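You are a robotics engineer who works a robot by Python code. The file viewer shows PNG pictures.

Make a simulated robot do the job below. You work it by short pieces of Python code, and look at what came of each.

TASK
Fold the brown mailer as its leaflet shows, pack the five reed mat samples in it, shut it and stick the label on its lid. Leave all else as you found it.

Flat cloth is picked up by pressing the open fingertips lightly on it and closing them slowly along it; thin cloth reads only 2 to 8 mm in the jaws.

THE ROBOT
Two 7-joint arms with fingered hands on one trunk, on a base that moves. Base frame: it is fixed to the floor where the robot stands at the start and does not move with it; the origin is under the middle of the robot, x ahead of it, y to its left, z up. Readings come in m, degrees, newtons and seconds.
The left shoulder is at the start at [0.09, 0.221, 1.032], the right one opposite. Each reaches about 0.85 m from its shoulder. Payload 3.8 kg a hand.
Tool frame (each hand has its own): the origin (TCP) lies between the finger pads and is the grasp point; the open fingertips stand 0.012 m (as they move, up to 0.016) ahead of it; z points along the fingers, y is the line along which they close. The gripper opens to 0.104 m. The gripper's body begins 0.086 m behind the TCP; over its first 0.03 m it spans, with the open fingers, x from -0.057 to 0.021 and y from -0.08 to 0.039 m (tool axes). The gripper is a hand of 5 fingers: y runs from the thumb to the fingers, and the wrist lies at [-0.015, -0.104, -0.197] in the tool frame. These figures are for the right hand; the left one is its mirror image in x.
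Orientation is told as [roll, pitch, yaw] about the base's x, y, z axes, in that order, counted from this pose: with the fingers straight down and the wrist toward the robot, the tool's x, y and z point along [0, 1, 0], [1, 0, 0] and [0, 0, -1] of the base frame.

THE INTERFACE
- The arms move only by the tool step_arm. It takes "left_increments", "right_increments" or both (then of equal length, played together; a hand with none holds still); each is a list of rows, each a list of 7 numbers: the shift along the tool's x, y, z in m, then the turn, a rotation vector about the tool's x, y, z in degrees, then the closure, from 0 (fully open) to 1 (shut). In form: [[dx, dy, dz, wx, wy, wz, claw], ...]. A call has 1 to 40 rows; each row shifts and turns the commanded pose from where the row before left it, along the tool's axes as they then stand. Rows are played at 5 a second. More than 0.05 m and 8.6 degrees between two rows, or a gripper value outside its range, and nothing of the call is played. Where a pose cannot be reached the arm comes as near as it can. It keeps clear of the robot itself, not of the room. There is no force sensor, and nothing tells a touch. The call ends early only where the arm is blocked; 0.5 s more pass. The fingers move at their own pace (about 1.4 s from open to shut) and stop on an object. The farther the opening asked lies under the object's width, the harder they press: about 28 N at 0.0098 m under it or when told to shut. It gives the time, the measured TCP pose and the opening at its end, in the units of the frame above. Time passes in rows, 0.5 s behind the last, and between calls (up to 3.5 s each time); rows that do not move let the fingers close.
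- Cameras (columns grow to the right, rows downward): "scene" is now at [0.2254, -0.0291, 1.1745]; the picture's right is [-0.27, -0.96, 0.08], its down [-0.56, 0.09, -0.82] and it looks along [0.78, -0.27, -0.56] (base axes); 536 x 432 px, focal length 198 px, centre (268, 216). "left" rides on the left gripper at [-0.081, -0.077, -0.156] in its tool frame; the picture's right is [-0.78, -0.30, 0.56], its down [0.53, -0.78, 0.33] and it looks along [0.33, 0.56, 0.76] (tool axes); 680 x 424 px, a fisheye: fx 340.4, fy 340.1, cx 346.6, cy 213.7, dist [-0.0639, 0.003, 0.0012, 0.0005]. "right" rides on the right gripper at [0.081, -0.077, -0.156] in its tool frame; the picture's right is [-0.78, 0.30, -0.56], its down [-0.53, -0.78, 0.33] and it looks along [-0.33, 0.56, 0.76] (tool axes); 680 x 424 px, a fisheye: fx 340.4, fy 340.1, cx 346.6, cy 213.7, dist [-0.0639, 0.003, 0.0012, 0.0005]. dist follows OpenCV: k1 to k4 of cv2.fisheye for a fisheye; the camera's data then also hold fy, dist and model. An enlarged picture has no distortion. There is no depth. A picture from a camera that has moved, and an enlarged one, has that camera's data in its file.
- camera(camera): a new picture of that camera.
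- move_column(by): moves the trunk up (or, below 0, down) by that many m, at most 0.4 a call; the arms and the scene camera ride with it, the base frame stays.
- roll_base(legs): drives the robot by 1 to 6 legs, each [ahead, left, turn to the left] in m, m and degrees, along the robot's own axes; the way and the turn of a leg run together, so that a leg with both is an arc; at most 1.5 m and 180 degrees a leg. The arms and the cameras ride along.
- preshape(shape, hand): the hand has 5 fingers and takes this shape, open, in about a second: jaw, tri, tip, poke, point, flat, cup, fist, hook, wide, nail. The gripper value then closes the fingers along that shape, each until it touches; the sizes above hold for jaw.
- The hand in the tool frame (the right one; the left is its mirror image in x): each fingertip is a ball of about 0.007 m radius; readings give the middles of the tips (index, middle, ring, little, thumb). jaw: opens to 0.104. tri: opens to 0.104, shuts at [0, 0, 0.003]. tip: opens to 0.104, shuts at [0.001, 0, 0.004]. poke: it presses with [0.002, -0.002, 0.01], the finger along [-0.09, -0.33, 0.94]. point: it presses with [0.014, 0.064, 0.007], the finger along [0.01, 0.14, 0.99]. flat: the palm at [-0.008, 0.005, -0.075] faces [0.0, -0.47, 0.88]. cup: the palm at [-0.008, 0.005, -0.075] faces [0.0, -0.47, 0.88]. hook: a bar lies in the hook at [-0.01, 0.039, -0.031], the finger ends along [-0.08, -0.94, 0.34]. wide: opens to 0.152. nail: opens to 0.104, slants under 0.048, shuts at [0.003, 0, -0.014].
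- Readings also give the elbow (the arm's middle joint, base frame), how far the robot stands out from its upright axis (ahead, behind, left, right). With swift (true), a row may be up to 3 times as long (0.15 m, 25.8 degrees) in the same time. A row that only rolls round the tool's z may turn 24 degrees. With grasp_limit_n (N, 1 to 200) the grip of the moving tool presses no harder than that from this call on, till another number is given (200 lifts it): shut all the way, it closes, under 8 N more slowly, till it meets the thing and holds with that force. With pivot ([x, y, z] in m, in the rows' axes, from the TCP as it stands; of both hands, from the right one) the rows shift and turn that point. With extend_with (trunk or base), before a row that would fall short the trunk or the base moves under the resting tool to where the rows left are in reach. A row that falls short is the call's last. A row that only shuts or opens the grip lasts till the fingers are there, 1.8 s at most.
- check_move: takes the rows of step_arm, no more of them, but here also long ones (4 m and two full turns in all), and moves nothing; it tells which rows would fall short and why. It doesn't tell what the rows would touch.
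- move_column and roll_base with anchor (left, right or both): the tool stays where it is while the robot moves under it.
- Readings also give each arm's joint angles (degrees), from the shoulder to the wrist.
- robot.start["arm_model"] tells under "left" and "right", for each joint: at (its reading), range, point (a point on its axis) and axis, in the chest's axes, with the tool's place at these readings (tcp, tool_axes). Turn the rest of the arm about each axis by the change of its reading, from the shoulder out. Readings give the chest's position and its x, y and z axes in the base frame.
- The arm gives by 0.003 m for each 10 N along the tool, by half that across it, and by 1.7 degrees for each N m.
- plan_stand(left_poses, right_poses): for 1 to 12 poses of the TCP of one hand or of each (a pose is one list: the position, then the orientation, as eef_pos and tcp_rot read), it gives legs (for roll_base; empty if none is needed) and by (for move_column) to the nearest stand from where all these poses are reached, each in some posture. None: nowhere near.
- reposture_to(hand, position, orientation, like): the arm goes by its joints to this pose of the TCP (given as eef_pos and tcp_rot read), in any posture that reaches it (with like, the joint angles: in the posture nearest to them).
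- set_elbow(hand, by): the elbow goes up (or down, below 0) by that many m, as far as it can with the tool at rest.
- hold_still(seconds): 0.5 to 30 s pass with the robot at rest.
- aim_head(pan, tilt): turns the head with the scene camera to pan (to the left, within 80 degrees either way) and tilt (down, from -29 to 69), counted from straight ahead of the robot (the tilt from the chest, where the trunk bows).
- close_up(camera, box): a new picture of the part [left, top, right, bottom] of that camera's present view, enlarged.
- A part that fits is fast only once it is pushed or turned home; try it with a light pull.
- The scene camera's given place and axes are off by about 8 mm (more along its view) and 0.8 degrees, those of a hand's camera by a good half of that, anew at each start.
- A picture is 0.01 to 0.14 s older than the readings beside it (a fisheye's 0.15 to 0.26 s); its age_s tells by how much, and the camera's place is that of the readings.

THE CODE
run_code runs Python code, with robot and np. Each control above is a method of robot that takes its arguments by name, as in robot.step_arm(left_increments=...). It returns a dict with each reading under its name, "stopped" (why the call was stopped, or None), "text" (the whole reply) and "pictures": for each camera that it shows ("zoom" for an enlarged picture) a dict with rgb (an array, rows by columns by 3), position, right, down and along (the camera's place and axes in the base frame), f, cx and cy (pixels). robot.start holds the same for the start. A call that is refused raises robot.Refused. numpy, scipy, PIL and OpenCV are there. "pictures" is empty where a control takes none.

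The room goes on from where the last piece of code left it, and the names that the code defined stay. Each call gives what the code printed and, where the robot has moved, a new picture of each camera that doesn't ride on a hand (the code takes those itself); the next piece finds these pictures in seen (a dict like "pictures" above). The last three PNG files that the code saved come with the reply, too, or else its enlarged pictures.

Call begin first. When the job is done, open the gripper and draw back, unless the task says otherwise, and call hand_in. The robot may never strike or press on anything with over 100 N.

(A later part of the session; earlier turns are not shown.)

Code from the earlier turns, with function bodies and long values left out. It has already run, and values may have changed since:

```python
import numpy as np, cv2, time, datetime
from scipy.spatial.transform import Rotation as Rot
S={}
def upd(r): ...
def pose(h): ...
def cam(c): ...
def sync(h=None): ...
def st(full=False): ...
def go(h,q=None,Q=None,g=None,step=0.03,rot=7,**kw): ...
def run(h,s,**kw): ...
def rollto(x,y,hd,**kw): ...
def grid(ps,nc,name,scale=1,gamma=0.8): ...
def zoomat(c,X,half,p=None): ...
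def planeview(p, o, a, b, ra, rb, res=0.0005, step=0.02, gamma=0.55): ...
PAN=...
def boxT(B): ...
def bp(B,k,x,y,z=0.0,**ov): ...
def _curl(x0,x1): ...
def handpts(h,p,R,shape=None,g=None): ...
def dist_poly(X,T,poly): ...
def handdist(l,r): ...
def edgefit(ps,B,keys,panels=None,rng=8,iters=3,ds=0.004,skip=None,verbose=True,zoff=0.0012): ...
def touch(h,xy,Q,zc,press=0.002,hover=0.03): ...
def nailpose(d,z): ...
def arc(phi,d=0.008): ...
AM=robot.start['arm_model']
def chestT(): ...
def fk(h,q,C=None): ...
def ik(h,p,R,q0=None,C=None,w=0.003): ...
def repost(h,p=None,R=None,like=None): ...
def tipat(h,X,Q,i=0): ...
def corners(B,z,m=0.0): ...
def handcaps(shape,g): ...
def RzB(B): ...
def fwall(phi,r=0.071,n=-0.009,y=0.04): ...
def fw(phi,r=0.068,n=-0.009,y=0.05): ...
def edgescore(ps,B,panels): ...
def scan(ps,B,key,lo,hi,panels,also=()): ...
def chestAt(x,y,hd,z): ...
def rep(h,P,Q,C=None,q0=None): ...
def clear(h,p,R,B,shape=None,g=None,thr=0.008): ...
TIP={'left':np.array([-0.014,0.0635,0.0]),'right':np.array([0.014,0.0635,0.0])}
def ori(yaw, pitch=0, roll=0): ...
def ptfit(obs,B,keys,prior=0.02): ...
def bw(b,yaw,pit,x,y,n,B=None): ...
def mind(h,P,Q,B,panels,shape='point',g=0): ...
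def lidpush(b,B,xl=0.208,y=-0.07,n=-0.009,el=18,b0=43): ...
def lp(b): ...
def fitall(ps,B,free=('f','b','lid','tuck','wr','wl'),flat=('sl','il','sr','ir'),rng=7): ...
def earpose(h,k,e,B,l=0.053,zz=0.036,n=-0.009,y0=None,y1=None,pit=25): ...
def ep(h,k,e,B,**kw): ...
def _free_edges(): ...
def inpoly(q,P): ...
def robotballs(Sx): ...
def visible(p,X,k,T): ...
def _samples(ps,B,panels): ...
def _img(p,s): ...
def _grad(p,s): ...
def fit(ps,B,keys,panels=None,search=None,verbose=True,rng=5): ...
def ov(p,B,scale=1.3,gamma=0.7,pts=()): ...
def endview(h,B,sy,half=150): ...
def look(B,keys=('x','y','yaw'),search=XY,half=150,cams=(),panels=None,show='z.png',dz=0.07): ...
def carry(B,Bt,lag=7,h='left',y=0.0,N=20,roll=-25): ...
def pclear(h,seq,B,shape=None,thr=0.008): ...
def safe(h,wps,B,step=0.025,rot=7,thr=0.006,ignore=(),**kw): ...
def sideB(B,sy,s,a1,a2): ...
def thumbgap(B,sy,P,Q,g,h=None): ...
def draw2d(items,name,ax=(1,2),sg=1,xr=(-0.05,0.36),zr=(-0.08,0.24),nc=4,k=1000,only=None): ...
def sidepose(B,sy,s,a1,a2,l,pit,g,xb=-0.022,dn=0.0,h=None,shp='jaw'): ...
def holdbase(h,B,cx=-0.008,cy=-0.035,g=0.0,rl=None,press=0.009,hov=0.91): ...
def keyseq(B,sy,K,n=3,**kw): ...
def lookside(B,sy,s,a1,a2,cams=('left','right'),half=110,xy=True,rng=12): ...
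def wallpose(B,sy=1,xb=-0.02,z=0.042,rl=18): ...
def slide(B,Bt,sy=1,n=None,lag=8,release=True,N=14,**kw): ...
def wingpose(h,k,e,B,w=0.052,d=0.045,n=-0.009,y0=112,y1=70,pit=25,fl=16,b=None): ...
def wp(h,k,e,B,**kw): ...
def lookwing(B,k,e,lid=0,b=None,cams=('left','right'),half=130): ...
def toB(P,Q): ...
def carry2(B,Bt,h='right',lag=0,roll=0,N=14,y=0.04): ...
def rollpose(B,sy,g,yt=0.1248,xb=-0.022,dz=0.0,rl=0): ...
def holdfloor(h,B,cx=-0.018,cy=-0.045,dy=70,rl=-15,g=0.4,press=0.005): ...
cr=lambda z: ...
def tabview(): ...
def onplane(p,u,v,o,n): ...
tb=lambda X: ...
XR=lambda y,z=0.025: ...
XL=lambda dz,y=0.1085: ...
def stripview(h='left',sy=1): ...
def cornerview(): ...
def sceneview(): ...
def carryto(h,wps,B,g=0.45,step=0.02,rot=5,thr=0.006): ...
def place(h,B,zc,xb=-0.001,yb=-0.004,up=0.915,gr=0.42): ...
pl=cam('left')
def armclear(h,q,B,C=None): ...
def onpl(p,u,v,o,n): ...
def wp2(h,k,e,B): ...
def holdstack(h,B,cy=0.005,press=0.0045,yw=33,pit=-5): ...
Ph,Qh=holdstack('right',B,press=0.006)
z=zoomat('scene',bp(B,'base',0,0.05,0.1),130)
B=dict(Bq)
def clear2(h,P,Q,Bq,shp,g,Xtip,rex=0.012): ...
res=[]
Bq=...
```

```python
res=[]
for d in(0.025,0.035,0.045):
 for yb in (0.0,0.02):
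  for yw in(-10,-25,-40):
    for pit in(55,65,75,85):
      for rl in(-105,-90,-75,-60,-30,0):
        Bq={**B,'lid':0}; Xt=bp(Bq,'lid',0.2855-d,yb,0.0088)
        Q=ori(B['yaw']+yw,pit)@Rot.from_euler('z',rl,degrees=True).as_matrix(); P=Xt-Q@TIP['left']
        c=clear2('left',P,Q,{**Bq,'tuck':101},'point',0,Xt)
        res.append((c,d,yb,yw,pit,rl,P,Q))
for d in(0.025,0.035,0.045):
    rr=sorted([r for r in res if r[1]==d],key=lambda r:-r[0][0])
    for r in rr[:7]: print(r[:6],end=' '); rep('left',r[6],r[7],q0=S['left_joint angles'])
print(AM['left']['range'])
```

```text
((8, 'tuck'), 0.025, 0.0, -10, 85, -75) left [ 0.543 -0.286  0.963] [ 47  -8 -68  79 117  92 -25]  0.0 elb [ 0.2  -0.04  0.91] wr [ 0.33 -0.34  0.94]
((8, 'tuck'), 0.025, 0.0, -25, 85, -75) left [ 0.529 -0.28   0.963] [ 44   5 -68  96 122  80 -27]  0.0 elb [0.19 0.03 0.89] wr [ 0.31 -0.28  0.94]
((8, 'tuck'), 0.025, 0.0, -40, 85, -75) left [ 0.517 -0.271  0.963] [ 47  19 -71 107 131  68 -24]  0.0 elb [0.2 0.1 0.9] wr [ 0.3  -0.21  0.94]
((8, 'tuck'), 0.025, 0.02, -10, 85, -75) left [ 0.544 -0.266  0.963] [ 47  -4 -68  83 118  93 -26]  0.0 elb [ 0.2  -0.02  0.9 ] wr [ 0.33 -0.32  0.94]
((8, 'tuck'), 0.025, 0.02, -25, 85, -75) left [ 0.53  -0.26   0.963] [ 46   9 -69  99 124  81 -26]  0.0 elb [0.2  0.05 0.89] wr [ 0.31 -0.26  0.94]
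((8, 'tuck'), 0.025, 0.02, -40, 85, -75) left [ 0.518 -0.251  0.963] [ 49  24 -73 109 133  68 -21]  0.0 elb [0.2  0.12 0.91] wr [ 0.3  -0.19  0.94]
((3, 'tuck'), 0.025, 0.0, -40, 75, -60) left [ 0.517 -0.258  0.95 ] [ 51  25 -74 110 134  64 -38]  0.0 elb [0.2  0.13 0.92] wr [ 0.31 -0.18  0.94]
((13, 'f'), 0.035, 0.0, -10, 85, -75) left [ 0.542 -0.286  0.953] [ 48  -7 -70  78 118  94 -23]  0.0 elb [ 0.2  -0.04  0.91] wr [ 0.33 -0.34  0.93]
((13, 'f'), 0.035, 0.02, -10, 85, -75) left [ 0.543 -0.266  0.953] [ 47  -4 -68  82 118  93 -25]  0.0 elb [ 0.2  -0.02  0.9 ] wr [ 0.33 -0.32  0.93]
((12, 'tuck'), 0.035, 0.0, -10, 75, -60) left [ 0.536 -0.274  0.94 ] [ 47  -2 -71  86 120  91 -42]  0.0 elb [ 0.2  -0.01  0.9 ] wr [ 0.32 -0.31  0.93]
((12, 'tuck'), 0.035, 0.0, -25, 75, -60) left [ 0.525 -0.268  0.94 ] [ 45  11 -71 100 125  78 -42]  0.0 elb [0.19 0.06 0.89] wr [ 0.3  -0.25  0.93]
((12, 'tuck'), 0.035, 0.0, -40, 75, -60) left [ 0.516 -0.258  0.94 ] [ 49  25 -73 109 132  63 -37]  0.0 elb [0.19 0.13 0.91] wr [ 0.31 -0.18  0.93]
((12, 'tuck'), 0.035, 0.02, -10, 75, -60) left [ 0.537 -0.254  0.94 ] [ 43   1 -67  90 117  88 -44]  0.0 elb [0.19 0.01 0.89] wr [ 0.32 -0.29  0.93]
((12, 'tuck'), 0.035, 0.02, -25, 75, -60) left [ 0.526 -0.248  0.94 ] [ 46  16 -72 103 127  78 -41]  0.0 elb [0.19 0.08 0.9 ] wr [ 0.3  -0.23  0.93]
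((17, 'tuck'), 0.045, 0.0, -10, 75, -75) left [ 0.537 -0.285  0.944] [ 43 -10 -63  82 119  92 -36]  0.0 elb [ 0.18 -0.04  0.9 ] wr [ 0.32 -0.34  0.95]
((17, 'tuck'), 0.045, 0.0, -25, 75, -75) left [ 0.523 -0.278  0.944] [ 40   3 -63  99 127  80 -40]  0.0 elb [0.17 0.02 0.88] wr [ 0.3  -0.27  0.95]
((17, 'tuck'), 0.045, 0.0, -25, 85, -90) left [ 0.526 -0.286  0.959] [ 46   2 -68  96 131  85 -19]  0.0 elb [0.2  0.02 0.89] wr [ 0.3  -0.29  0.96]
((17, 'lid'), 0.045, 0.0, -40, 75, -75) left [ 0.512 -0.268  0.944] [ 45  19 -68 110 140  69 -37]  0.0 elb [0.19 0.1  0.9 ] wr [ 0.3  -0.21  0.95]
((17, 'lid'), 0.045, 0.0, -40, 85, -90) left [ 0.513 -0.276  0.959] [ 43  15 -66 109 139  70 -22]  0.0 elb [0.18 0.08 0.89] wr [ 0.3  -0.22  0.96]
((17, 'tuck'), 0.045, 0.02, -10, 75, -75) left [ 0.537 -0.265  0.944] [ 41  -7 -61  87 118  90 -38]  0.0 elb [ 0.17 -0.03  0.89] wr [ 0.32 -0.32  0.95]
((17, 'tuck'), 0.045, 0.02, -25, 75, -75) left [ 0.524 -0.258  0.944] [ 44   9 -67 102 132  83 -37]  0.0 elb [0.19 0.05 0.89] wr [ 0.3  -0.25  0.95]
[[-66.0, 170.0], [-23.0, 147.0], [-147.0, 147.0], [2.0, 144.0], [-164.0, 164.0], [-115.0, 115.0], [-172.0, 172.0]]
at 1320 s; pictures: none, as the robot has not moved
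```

```python
def backpose(B,lid=0,d=0.032,yb=-0.005,off=0.0):
    Bq={**B,'lid':lid}; Xt=bp(Bq,'lid',0.2855-d,yb,0.0088+off); Q=ori(B['yaw']-38,85)@Rot.from_euler('z',-75,degrees=True).as_matrix()
    return Xt-Q@TIP['left'],Q
PL,QL=backpose(B)
def tuckpose(B,t,yw,pit,rl,lid=0,a=0.06,y=-0.025,n=-0.0088):
    Bq={**B,'lid':lid,'tuck':t}; Xt=bp(Bq,'tuck',0.2855+a,y,n); Q=ori(B['yaw']+yw,pit,rl); return Xt-Q@TIP['right'],Q,Bq,Xt
for t in(0,30,60,101):
    res=[]
    for yw in(60,75,90):
        for pit in(15,30,45):
            for rl in(-15,0,15,30):
                P,Q,Bq,Xt=tuckpose(B,t,yw,pit,rl); c=clear2('right',P,Q,Bq,'point',0,Xt); res.append((c,yw,pit,rl,P,Q))
    res.sort(key=lambda r:-r[0][0]); print('t',t)
    n=0
    for r in res:
        q,e1,e2=ik('right',r[4],r[5],S['right_joint angles'])
        if e1<0.002 and e2<1:
            print('  ',r[:4],np.round(q),np.round(fk('right',q)[1][[3,5]],2).tolist(),round(handdist((PL,QL,'point',0),(r[4],r[5],'point',0)),3)); n+=1
        if n>=5: break
```

```text
t 0
   ((-2, 'tuck'), 75, 15, 0) [ 98.  42. -70.  70. 119. -70. -46.] [[0.26, -0.59, 1.13], [0.55, -0.47, 1.22]] 0.08
   ((-2, 'tuck'), 75, 30, 0) [ 84.  46. -58.  75. 125. -62. -55.] [[0.24, -0.6, 1.08], [0.54, -0.5, 1.16]] 0.08
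   ((-3, 'tuck'), 60, 15, -15) [106.  55. -82.  98.  98. -49. -22.] [[0.21, -0.63, 1.15], [0.46, -0.43, 1.23]] 0.08
   ((-3, 'tuck'), 75, 15, -15) [100.  49. -74.  83. 113. -59. -49.] [[0.23, -0.61, 1.13], [0.51, -0.46, 1.23]] 0.08
   ((-3, 'tuck'), 75, 45, 15) [ 69.  43. -45.  74. 134. -59. -54.] [[0.23, -0.59, 1.02], [0.54, -0.51, 1.09]] 0.08
t 30
   ((7, 'tuck'), 90, 15, 15) [100.  27. -69.  42. 128. -95. -57.] [[0.29, -0.52, 1.14], [0.61, -0.47, 1.21]] 0.076
   ((3, 'tuck'), 60, 15, -15) [107.  59. -82. 106.  96. -49. -17.] [[0.19, -0.65, 1.15], [0.43, -0.43, 1.22]] 0.076
   ((2, 'tuck'), 90, 15, 0) [ 97.  36. -67.  61. 124. -83. -61.] [[0.27, -0.56, 1.13], [0.57, -0.47, 1.22]] 0.076
   ((0, 'tuck'), 60, 15, 0) [103.  57. -79.  97. 110. -54. -20.] [[0.2, -0.64, 1.14], [0.46, -0.45, 1.22]] 0.076
   ((-1, 'tuck'), 75, 15, 30) [ 93.  36. -64.  57. 128. -87. -33.] [[0.27, -0.56, 1.11], [0.58, -0.49, 1.19]] 0.076
t 60
   ((17, 'tuck'), 90, 15, 30) [  97.   27.  -70.   41.  133. -101.  -48.] [[0.29, -0.52, 1.12], [0.62, -0.47, 1.17]] 0.06
   ((15, 'tuck'), 90, 15, 15) [ 95.  35. -67.  58. 128. -90. -53.] [[0.27, -0.56, 1.12], [0.58, -0.47, 1.19]] 0.06
   ((11, 'tuck'), 90, 15, 0) [ 94.  43. -67.  72. 124. -79. -58.] [[0.25, -0.59, 1.11], [0.55, -0.47, 1.21]] 0.06
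   ((7, 'tuck'), 60, 15, 0) [102.  61. -80. 105. 108. -51. -17.] [[0.19, -0.65, 1.14], [0.44, -0.45, 1.21]] 0.06
   ((7, 'tuck'), 75, 15, 15) [ 92.  48. -67.  80. 125. -73. -36.] [[0.24, -0.61, 1.11], [0.52, -0.48, 1.19]] 0.06
t 101
   ((20, 'tuck'), 60, 15, -15) [101.  67. -84. 118.  87. -43. -11.] [[0.16, -0.67, 1.13], [0.39, -0.43, 1.17]] 0.022
   ((18, 'tuck'), 75, 15, -15) [ 96.  63. -78. 106. 110. -48. -43.] [[0.18, -0.66, 1.12], [0.44, -0.45, 1.17]] 0.022
   ((17, 'tuck'), 90, 15, -15) [ 89.  54. -69.  91. 120. -62. -65.] [[0.21, -0.63, 1.1], [0.49, -0.47, 1.17]] 0.022
   ((15, 'tuck'), 60, 15, 0) [ 99.  65. -82. 110. 105. -46. -17.] [[0.17, -0.66, 1.13], [0.42, -0.45, 1.17]] 0.022
   ((12, 'tuck'), 75, 15, 0) [ 92.  57. -73.  96. 119. -58. -41.] [[0.2, -0.64, 1.11], [0.47, -0.47, 1.17]] 0.022
at 1320 s; pictures: none, as the robot has not moved
```

```python
PL,QL=backpose(B,lid=4,yb=-0.02)
KT=[(-3,-14,16),(-3,0,16),(4,5,18),(4,20,18),(4,40,18),(4,60,15),(4,80,6),(4,100,0)]
q=S['right_joint angles']
for lid,t,rl in KT:
    P,Q,Bq,Xt=tuckpose(B,t,82,18,rl,lid=lid,y=-0.05); q=rep('right',P,Q,q0=q)
    Bq['tuck']=max(t,0)
    print('    ',t,clear('right',P,Q,Bq,'point',0,thr=0.01),round(handdist((PL,QL,'point',0),(P,Q,'point',0)),3),clear('left',PL,QL,Bq,'point',0,thr=0.012))
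rep('left',PL,QL,q0=S['left_joint angles']); st()
```

```text
right [ 0.602 -0.342  1.045] [103  15 -65  12 122 -99 -66]  0.0 elb [ 0.31 -0.46  1.15] wr [ 0.63 -0.51  1.19]
     -14 {'tuck': (6, (19, 28, -29))} 0.089 {}
right [ 0.589 -0.342  1.051] [ 98  25 -62  34 123 -94 -57]  0.0 elb [ 0.29 -0.51  1.13] wr [ 0.62 -0.51  1.2 ]
     0 {'tuck': (-6, (19, 34, -27))} 0.087 {}
right [ 0.559 -0.341  1.055] [ 94  33 -59  50 124 -91 -49]  0.0 elb [ 0.28 -0.55  1.11] wr [ 0.59 -0.51  1.2 ]
     5 {'tuck': (-2, (19, 34, -27))} 0.083 {'lid': (0, (-14, 64, 0))}
right [ 0.543 -0.34   1.054] [ 91  37 -57  58 123 -89 -45]  0.0 elb [ 0.27 -0.57  1.1 ] wr [ 0.58 -0.51  1.2 ]
     20 {'tuck': (0, (14, 64, 0))} 0.081 {'lid': (0, (-14, 64, 0))}
right [ 0.524 -0.34   1.046] [ 87  41 -55  67 123 -87 -43]  0.0 elb [ 0.25 -0.59  1.09] wr [ 0.56 -0.51  1.19]
     40 {'tuck': (0, (14, 64, 0))} 0.075 {'lid': (0, (-14, 64, 0))}
right [ 0.509 -0.339  1.033] [ 82  45 -52  75 121 -84 -42]  0.0 elb [ 0.24 -0.6   1.07] wr [ 0.54 -0.51  1.18]
     60 {'tuck': (0, (14, 64, 0))} 0.06 {'lid': (0, (-14, 64, 0))}
right [ 0.502 -0.34   1.016] [ 76  49 -48  85 117 -78 -46]  0.0 elb [ 0.22 -0.62  1.06] wr [ 0.5  -0.5   1.17]
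     80 {'tuck': (0, (14, 64, 0))} 0.042 {'lid': (0, (-14, 64, 0))}
right [ 0.501 -0.34   0.997] [ 71  52 -45  91 113 -73 -49]  0.0 elb [ 0.2  -0.63  1.05] wr [ 0.49 -0.5   1.15]
     100 {'tuck': (1, (14, 64, 0))} 0.021 {'lid': (0, (-14, 64, 0))}
left [ 0.51  -0.292  0.955] [ 47  14 -73 103 128  71 -24]  0.0 elb [0.2  0.07 0.9 ] wr [ 0.29 -0.24  0.93]
left: p=[ 0.3989 -0.0297  0.9514] rpy=[ -0.1 -24.8 -49.8] w=0.0001 point elb=[0.042 0.32  1.118] q=[83.5, 90.1, -81.6, 134.3, 98.0, -23.3, -14.9] err=[0. 0. 0.]mm 0.0deg
right: p=[ 0.4202 -0.4501  0.9512] rpy=[ 0.  -9.8 45. ] w=0.0961 point elb=[ 0.037 -0.707  1.126] q=[96.3, 92.3, -86.2, 123.6, 104.0, -45.2, -18.8] err=[-0.5 -0.3  0.4]mm 0.0deg
base [-0.0379 -0.1903  0.4   ] chest [-0.0225 -0.1927  1.1302] t 1320.1
at 1320 s; pictures: none, as the robot has not moved
```

```python
rollto(-0.01,-0.19,0,anchor='both')
PL,QL=backpose(B,lid=4,yb=-0.02)
P0=PL+np.array([-0.10,0.08,0.01])
safe('left',[([0.37,-0.10,0.96],ori(-42,55)@Rot.from_euler('z',-35,degrees=True).as_matrix()),(P0,QL)],B); sync('left')
safe('left',[(PL+[-0.03,0.01,0],QL)],B); sync('left'); st()
upd(robot.aim_head(pan=-5,tilt=28))
z=zoomat('scene',bp(B,'base',0,0.0,0.15),130); pl=cam('left'); grid([z,pl],2,'a.png',1.3,0.75)
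```

```text
clear {}
CHECK: left hand would fall short: row 2, 3, 4, 5, 6, 7, 8, 10, 12 (row 2: joint 4 at its end (1 is at the shoulder); short by 0.006 m and 3.0 degrees; another posture of the arm reaches the last pose; with extend_with the robot looks for a place from which the rows are in reach)
left fingertips at the last pose, as now bent (base frame): [[0.468, 0.107, 0.995], [0.401, 0.052, 0.96], [0.395, 0.054, 0.947], [0.389, 0.059, 0.935], [0.437, 0.078, 0.993]]
Traceback (most recent call last):
  File "code233", line 4, in <module>
    safe('left',[([0.37,-0.10,0.96],ori(-42,55)@Rot.from_euler('z',-35,degrees=True).as_matrix()),(P0,QL)],B); sync('left')
    ~~~~^^^^^^^^^^^^^^^^^^^^^^^^^^^^^^^^^^^^^^^^^^^^^^^^^^^^^^^^^^^^^^^^^^^^^^^^^^^^^^^^^^^^^^^^^^^^^^^^^^^^^
  File "code110", line 13, in safe
    return run(h,s,**kw)
RuntimeError: not reachable
at 1321 s; pictures: scene
```

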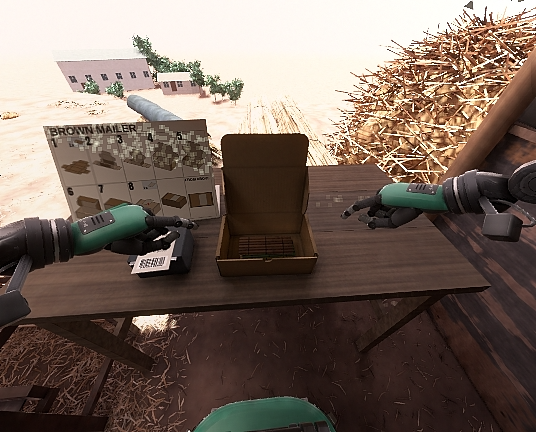

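```python
Rz_=lambda a:Rot.from_euler('z',a,degrees=True).as_matrix()
W=[([0.415,-0.10,0.96],ori(-42,22)),([0.425,-0.18,0.96],ori(-40,28)),([0.445,-0.24,0.96],ori(-40,55)@Rz_(-35)),(PL+[-0.035,0.012,0],QL)]
q=S['left_joint angles']
for P,Q in W: q=rep('left',P,Q,q0=q)
safe('left',W,B); sync('left'); st()
upd(robot.aim_head(pan=-5,tilt=28))
z=zoomat('scene',bp(B,'base',0,0.0,0.15),130); pl=cam('left'); grid([z,pl],2,'a.png',1.3,0.75)
```

```text
left [ 0.415 -0.1    0.96 ] [ 80  77 -74 142  53 -38  38]  0.0 elb [0.13 0.31 1.1 ] wr [0.3  0.03 1.1 ]
left [ 0.425 -0.18   0.96 ] [ 73  58 -73 141  28 -49  55]  0.0 elb [0.2  0.26 1.05] wr [ 0.29 -0.05  1.09]
left [ 0.445 -0.24   0.96 ] [ 46  36 -72 134 -32 -67 100]  0.0 elb [0.2  0.18 0.93] wr [ 0.25 -0.14  1.  ]
left [ 0.475 -0.28   0.955] [ 23  11 -61 114 -67 -62 145]  0.0 elb [0.12 0.06 0.84] wr [ 0.26 -0.23  0.93]
clear {}
left: p=[ 0.475  -0.281   0.9563] rpy=[-85.2 -14.5  48.9] w=0.0001 point elb=[0.173 0.087 0.868] q=[34.7, 16.0, -70.5, 114.4, -60.0, -72.3, 150.3] err=[0. 0. 0.]mm 0.0deg
right: p=[ 0.4183 -0.4514  0.9501] rpy=[ 0.  -9.8 44.9] w=0.0961 point elb=[ 0.04  -0.706  1.128] q=[95.7, 97.9, -85.6, 129.3, 104.3, -44.8, -18.7] err=[ 1.2 -0.4 -1.3]mm 0.1deg
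base [-0.0122 -0.1879  0.4   ] chest [ 0.0049 -0.1923  1.1294] t 1326.2
at 1327 s; pictures: scene, a.png
```

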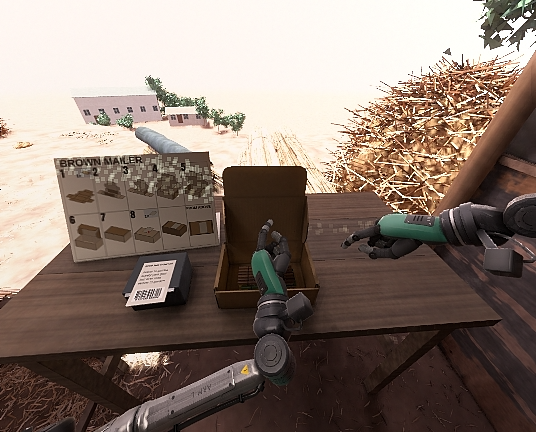

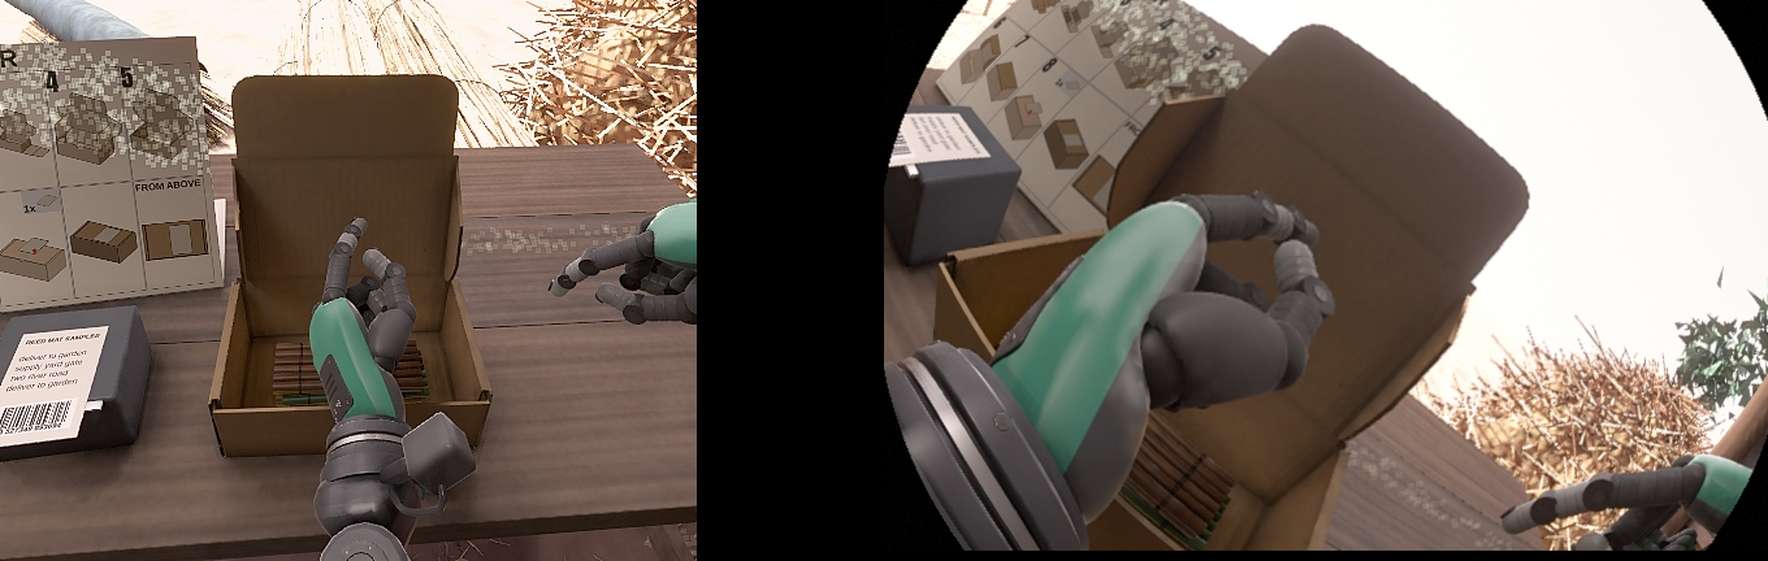

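```python
safe('left',[(PL,QL)],B,thr=0.003); sync('left'); go('left',PL,QL)
P,Q,_,_=tuckpose(B,-14,82,15,16,lid=-3,y=-0.05)
W=[([0.53,-0.47,1.0],ori(70,15,8)),(P+[0,-0.08,0],Q),(P,Q)]
safe('right',W,B,thr=0.004); sync('right'); st()
Bq=look(B,keys=('x','y','yaw','b','lid','tuck'),half=120,cams=('left','right'),dz=0.16)
```

```text
clear {}
clear {'tuck': (5, (19, 28, -29), 12)}
left: p=[ 0.5101 -0.2923  0.954 ] rpy=[-84.6 -15.1  48.8] w=0.0001 point elb=[0.192 0.069 0.872] q=[38.8, 13.0, -69.3, 107.5, -57.3, -69.9, 151.4] err=[-0.3 -0.1 -1.5]mm 0.3deg
right: p=[ 0.6028 -0.34    1.0471] rpy=[ 16.8 -14.5  75.8] w=0.0961 point elb=[ 0.313 -0.533  1.15 ] q=[104.8, 30.4, -84.2, 40.8, 139.6, -88.7, -57.7] err=[0. 0. 0.]mm 0.0deg
base [-0.0122 -0.1879  0.4   ] chest [ 0.0046 -0.1918  1.1303] t 1331.7
fit {'x': 0.4828, 'y': -0.2271, 'yaw': -2.1, 'b': 83.9, 'lid': -1.4, 'tuck': -0.2} inl 0.91 856
at 1332 s; pictures: scene, z.png
```

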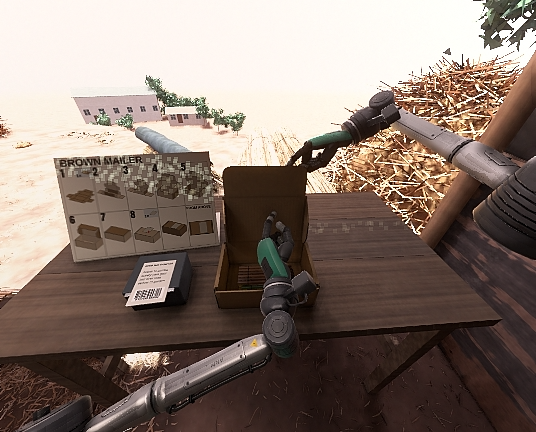

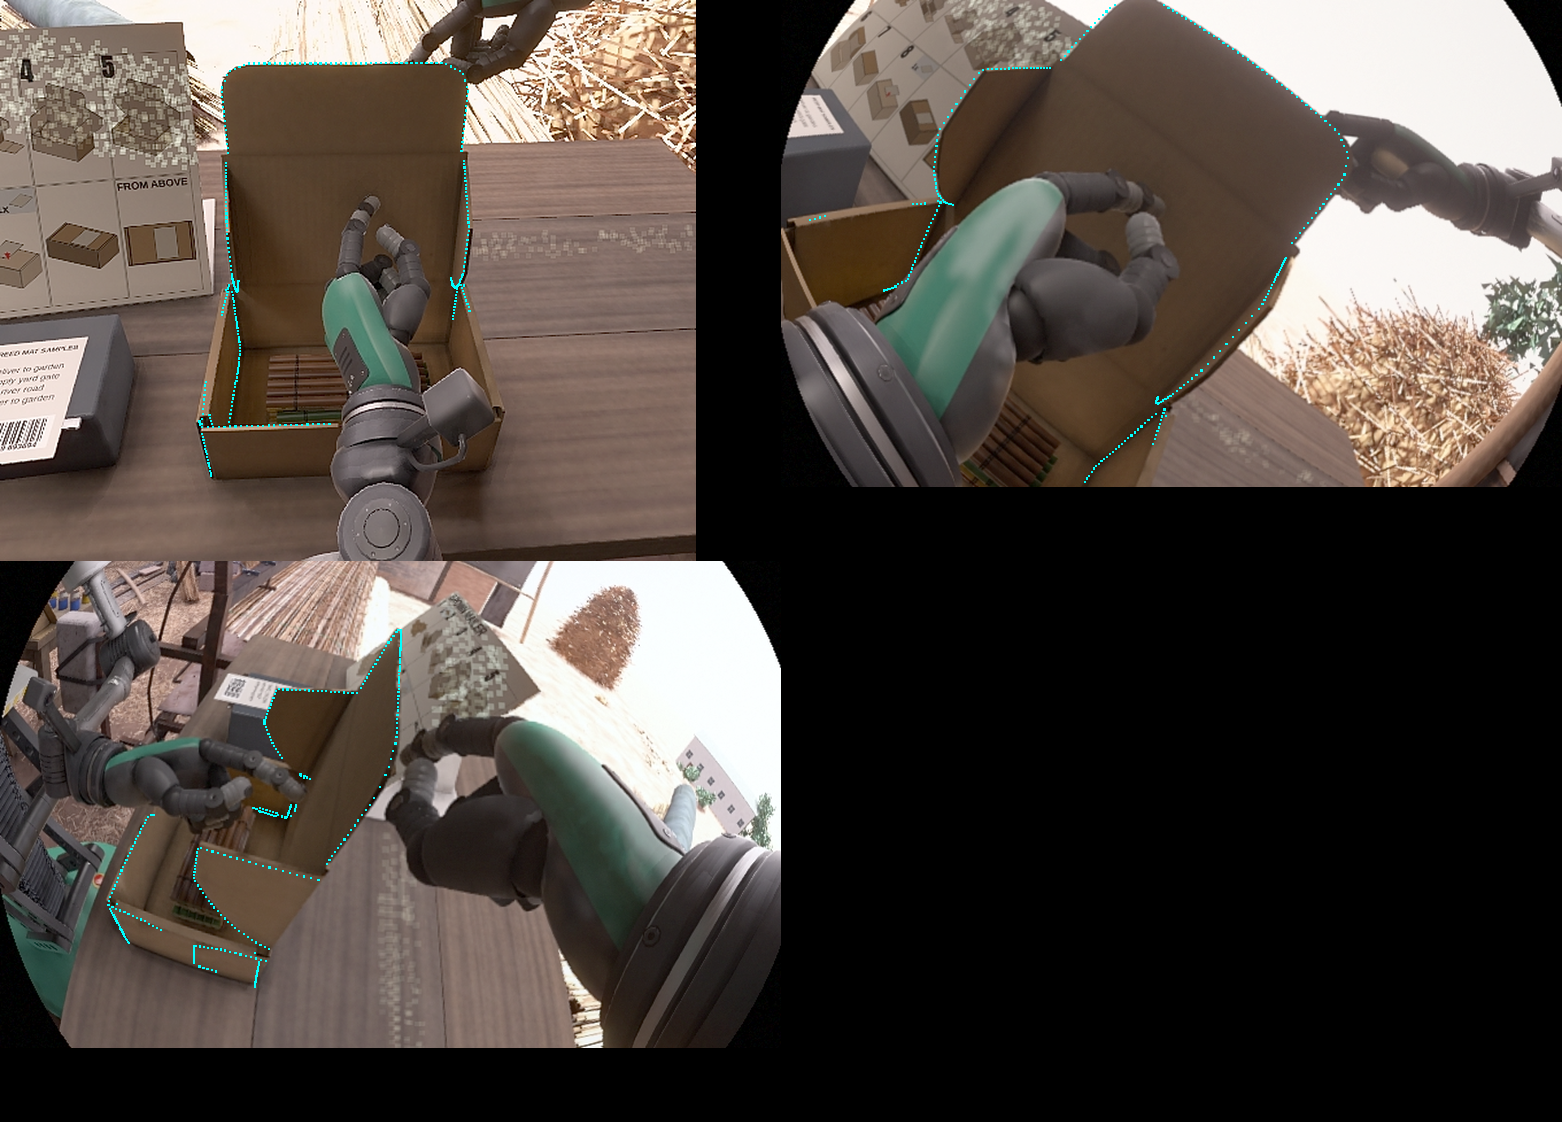

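```python
def tseq(K,n=2,a=0.058):
    K=np.array(K,float); out=[]
    for A_,B_ in zip(K[:-1],K[1:]):
        for i in range(1,n+1):
            lid,t,rl=A_+(B_-A_)*i/n; out.append((*tuckpose(B,t,82,15,rl,lid=lid,y=-0.05,a=a)[:2],0.0))
    return out
run('right',tseq([(-3,-14,16),(-3,0,16),(4,5,18),(4,25,18),(4,45,18)],3))
Bq=look({**B,'lid':4,'tuck':45},keys=('x','y','yaw','b','lid','tuck','wl','wr'),search={'tuck':(-15,15),'lid':(-6,10)},half=120,cams=('left','right'),dz=0.16)
```

```text
fit {'x': 0.4838, 'y': -0.2298, 'yaw': -1.8, 'b': 92.7, 'lid': -5.0, 'tuck': 28.6, 'wl': 96.7, 'wr': 100.2} inl 0.78 479
at 1334 s; pictures: scene, z.png
```

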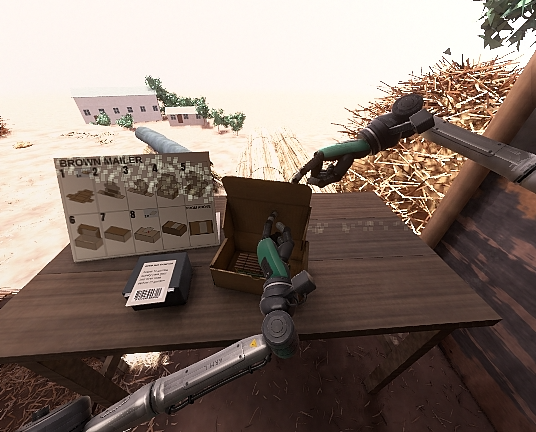

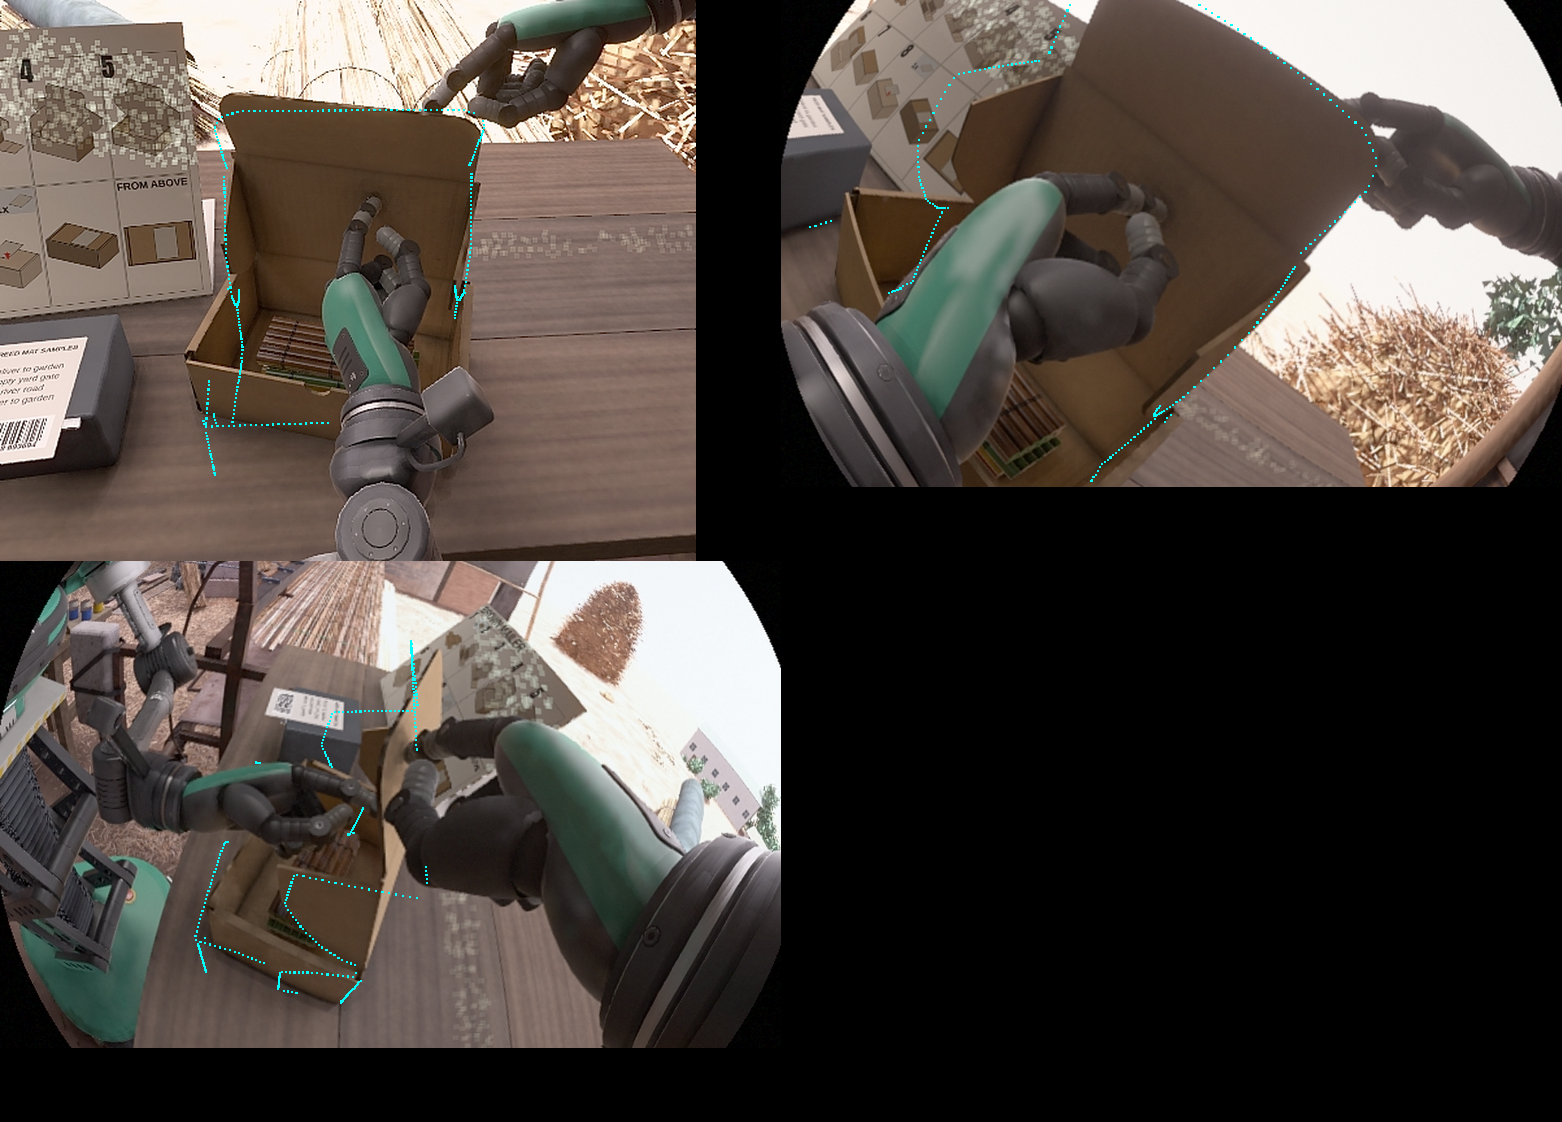

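```python
Bt={**B,'x':0.50,'y':-0.225,'yaw':-19,'lid':12,'tuck':22}
Bq=look(Bt,keys=('x','y','yaw','b','lid','tuck'),search={'yaw':(-6,6),'x':(-0.015,0.015),'y':(-0.015,0.015),'lid':(-12,12),'tuck':(-15,15)},half=120,cams=('left','right'),dz=0.14)
print(bp(Bq,'base',0.0695,0.117),bp(Bq,'lid',0.2855,0.104))
```

```text
fit {'x': 0.5127, 'y': -0.2212, 'yaw': -16.6, 'b': 89.4, 'lid': 11.5, 'tuck': 11.9} inl 0.91 783
[ 0.6128 -0.1289  0.8015] [ 0.5858 -0.1344  1.0151]
at 1334 s; pictures: z.png
```

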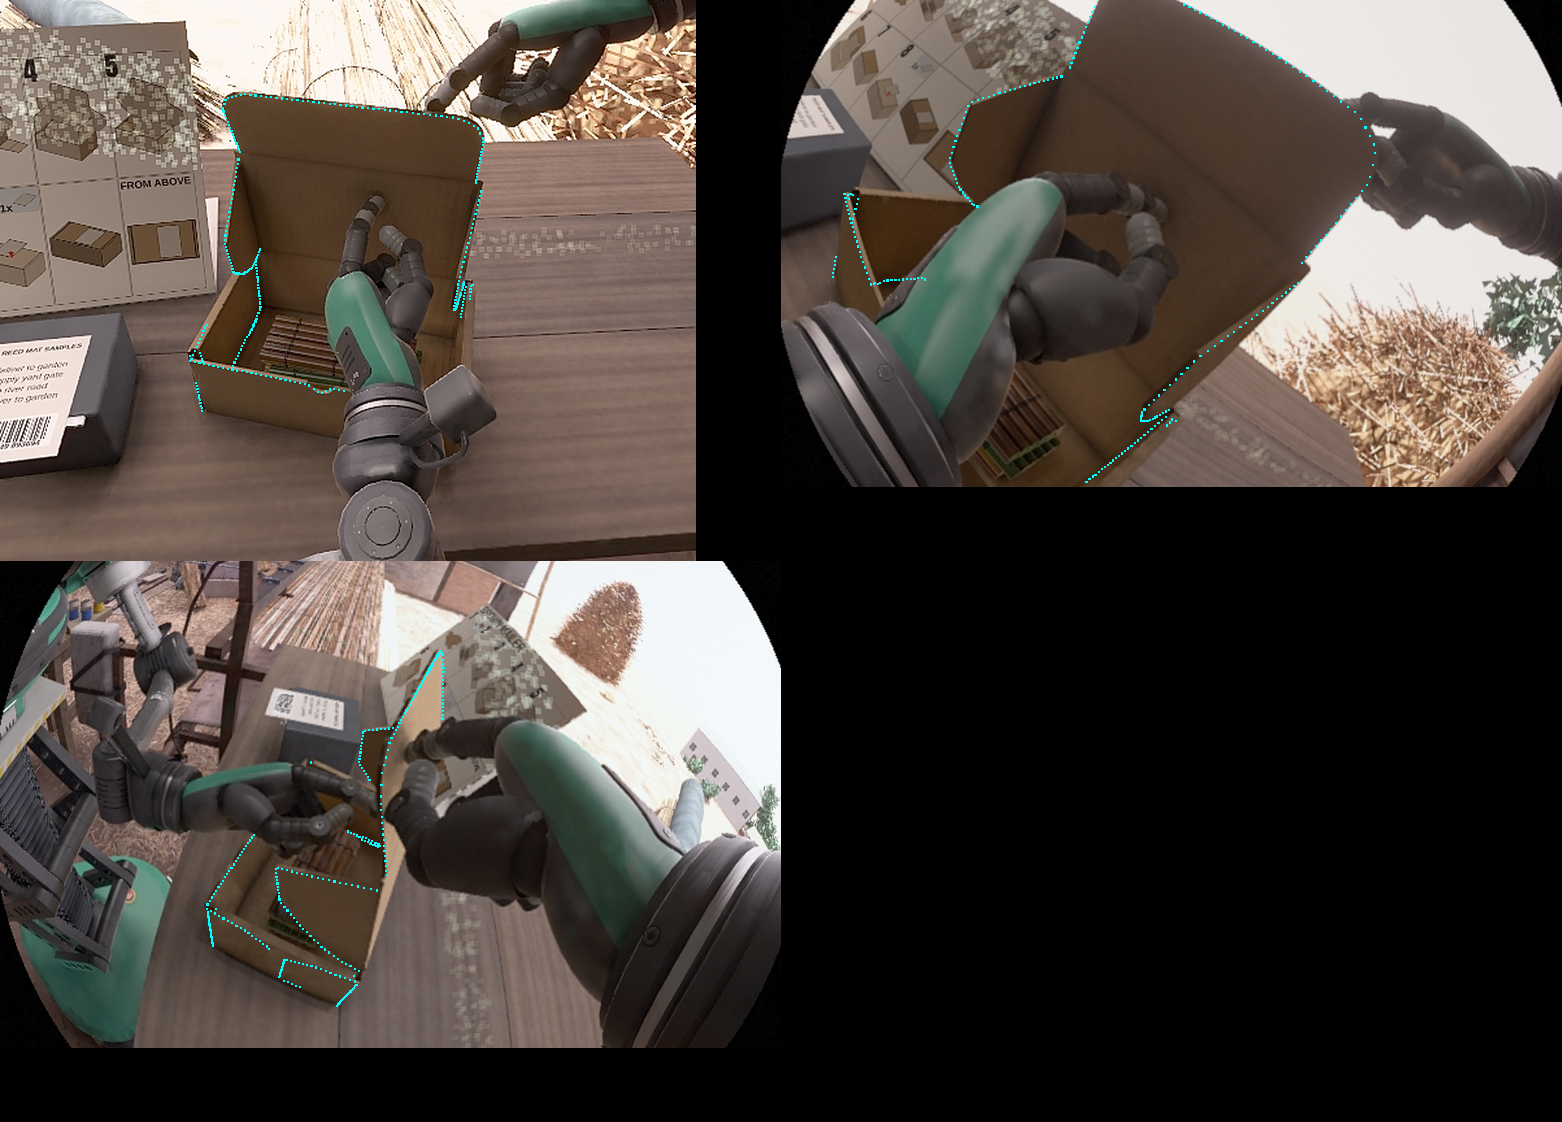

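```python
Pr,Qr=pose('right'); sync()
# right: back off along the flap's normal and up
go('right',Pr+[0.025,-0.012,0.012],Qr,step=0.008); go('right',Pr+[0.04,-0.03,0.045],Qr,step=0.012)
Bt={**Bq,'lid':0,'b':85,'tuck':2}
safe('right',[([0.55,-0.46,1.07],ori(75,15,8)),([0.48,-0.50,1.0],ori(55,12,0))],Bt,thr=0.0)
safe('left',[(PL+[-0.035,0.012,0],QL)],Bt,thr=-0.002); sync()
Bn=look(Bt,keys=('x','y','yaw','f','b','lid','tuck','wl','wr'),search={'lid':(-8,8),'tuck':(-8,8)},half=120,cams=('left','right'),dz=0.14)
```

```text
clear {}
clear {}
fit {'x': 0.513, 'y': -0.2219, 'yaw': -16.3, 'f': 86.2, 'b': 90.7, 'lid': 0.9, 'tuck': 0.7, 'wl': 97.4, 'wr': 97.2} inl 0.9 834
at 1340 s; pictures: scene, z.png
```

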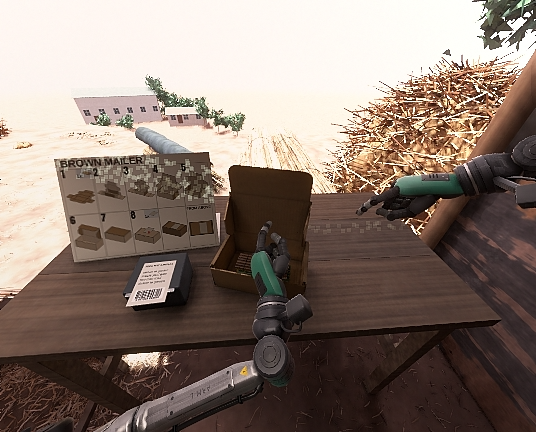

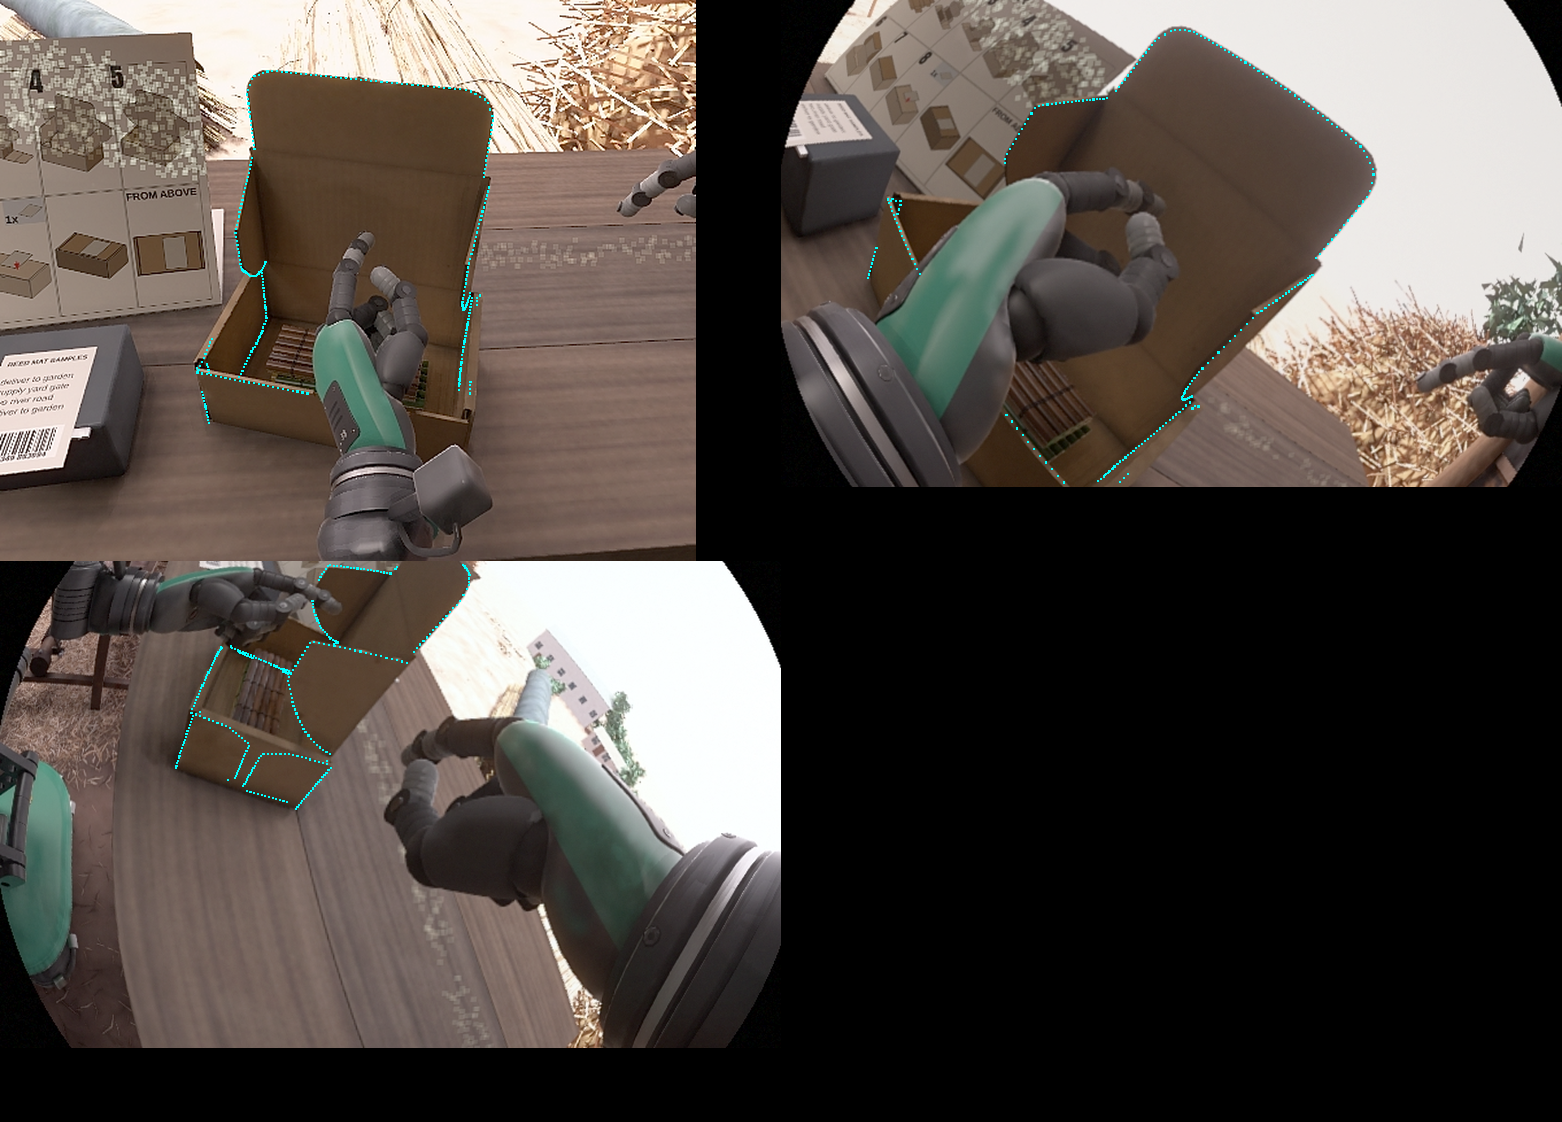

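```python
B=dict(Bn)
W=[([0.445,-0.24,0.96],ori(-40,55)@Rz_(-35)),([0.425,-0.18,0.96],ori(-40,28)),([0.43,-0.12,0.955],ori(-40,20))]
safe('left',W,B); sync('left'); st()
upd(robot.aim_head(pan=0,tilt=40))
def endview(c,sy,half=22):
    z=zoomat(c,bp(B,'base',-0.066,0.112*sy,0.078),half); T=boxT(B)['base']
    return planeview(z,bp(B,'base',-0.066,0,0),-T[:3,1],-T[:3,2],(-0.126,-0.098) if sy>0 else (0.098,0.126),(-0.094,-0.066),res=0.00007,step=0.002,gamma=0.55)
zs=zoomat('scene',bp(B,'base',0,0,0.05),70)
grid([endview('left',1,40),endview('scene',1),endview('scene',-1),zs],4,'a.png',1,1)
```

```text
clear {}
left: p=[ 0.428  -0.1204  0.9584] rpy=[ -0.2 -20.3 -40.2] w=0.0001 point elb=[0.166 0.295 1.094] q=[83.5, 69.4, -77.2, 139.4, 49.6, -44.5, 43.0] err=[0. 0. 0.]mm 0.0deg
right: p=[ 0.4794 -0.4985  1.0006] rpy=[  0.1 -12.2  55.3] w=0.0959 point elb=[ 0.089 -0.703  1.126] q=[99.3, 87.0, -81.9, 105.2, 123.8, -58.8, -43.5] err=[ 0.1  0.2 -0.1]mm 0.0deg
base [-0.0122 -0.1879  0.4   ] chest [ 0.005  -0.1918  1.1305] t 1344.2
at 1345 s; pictures: scene
```

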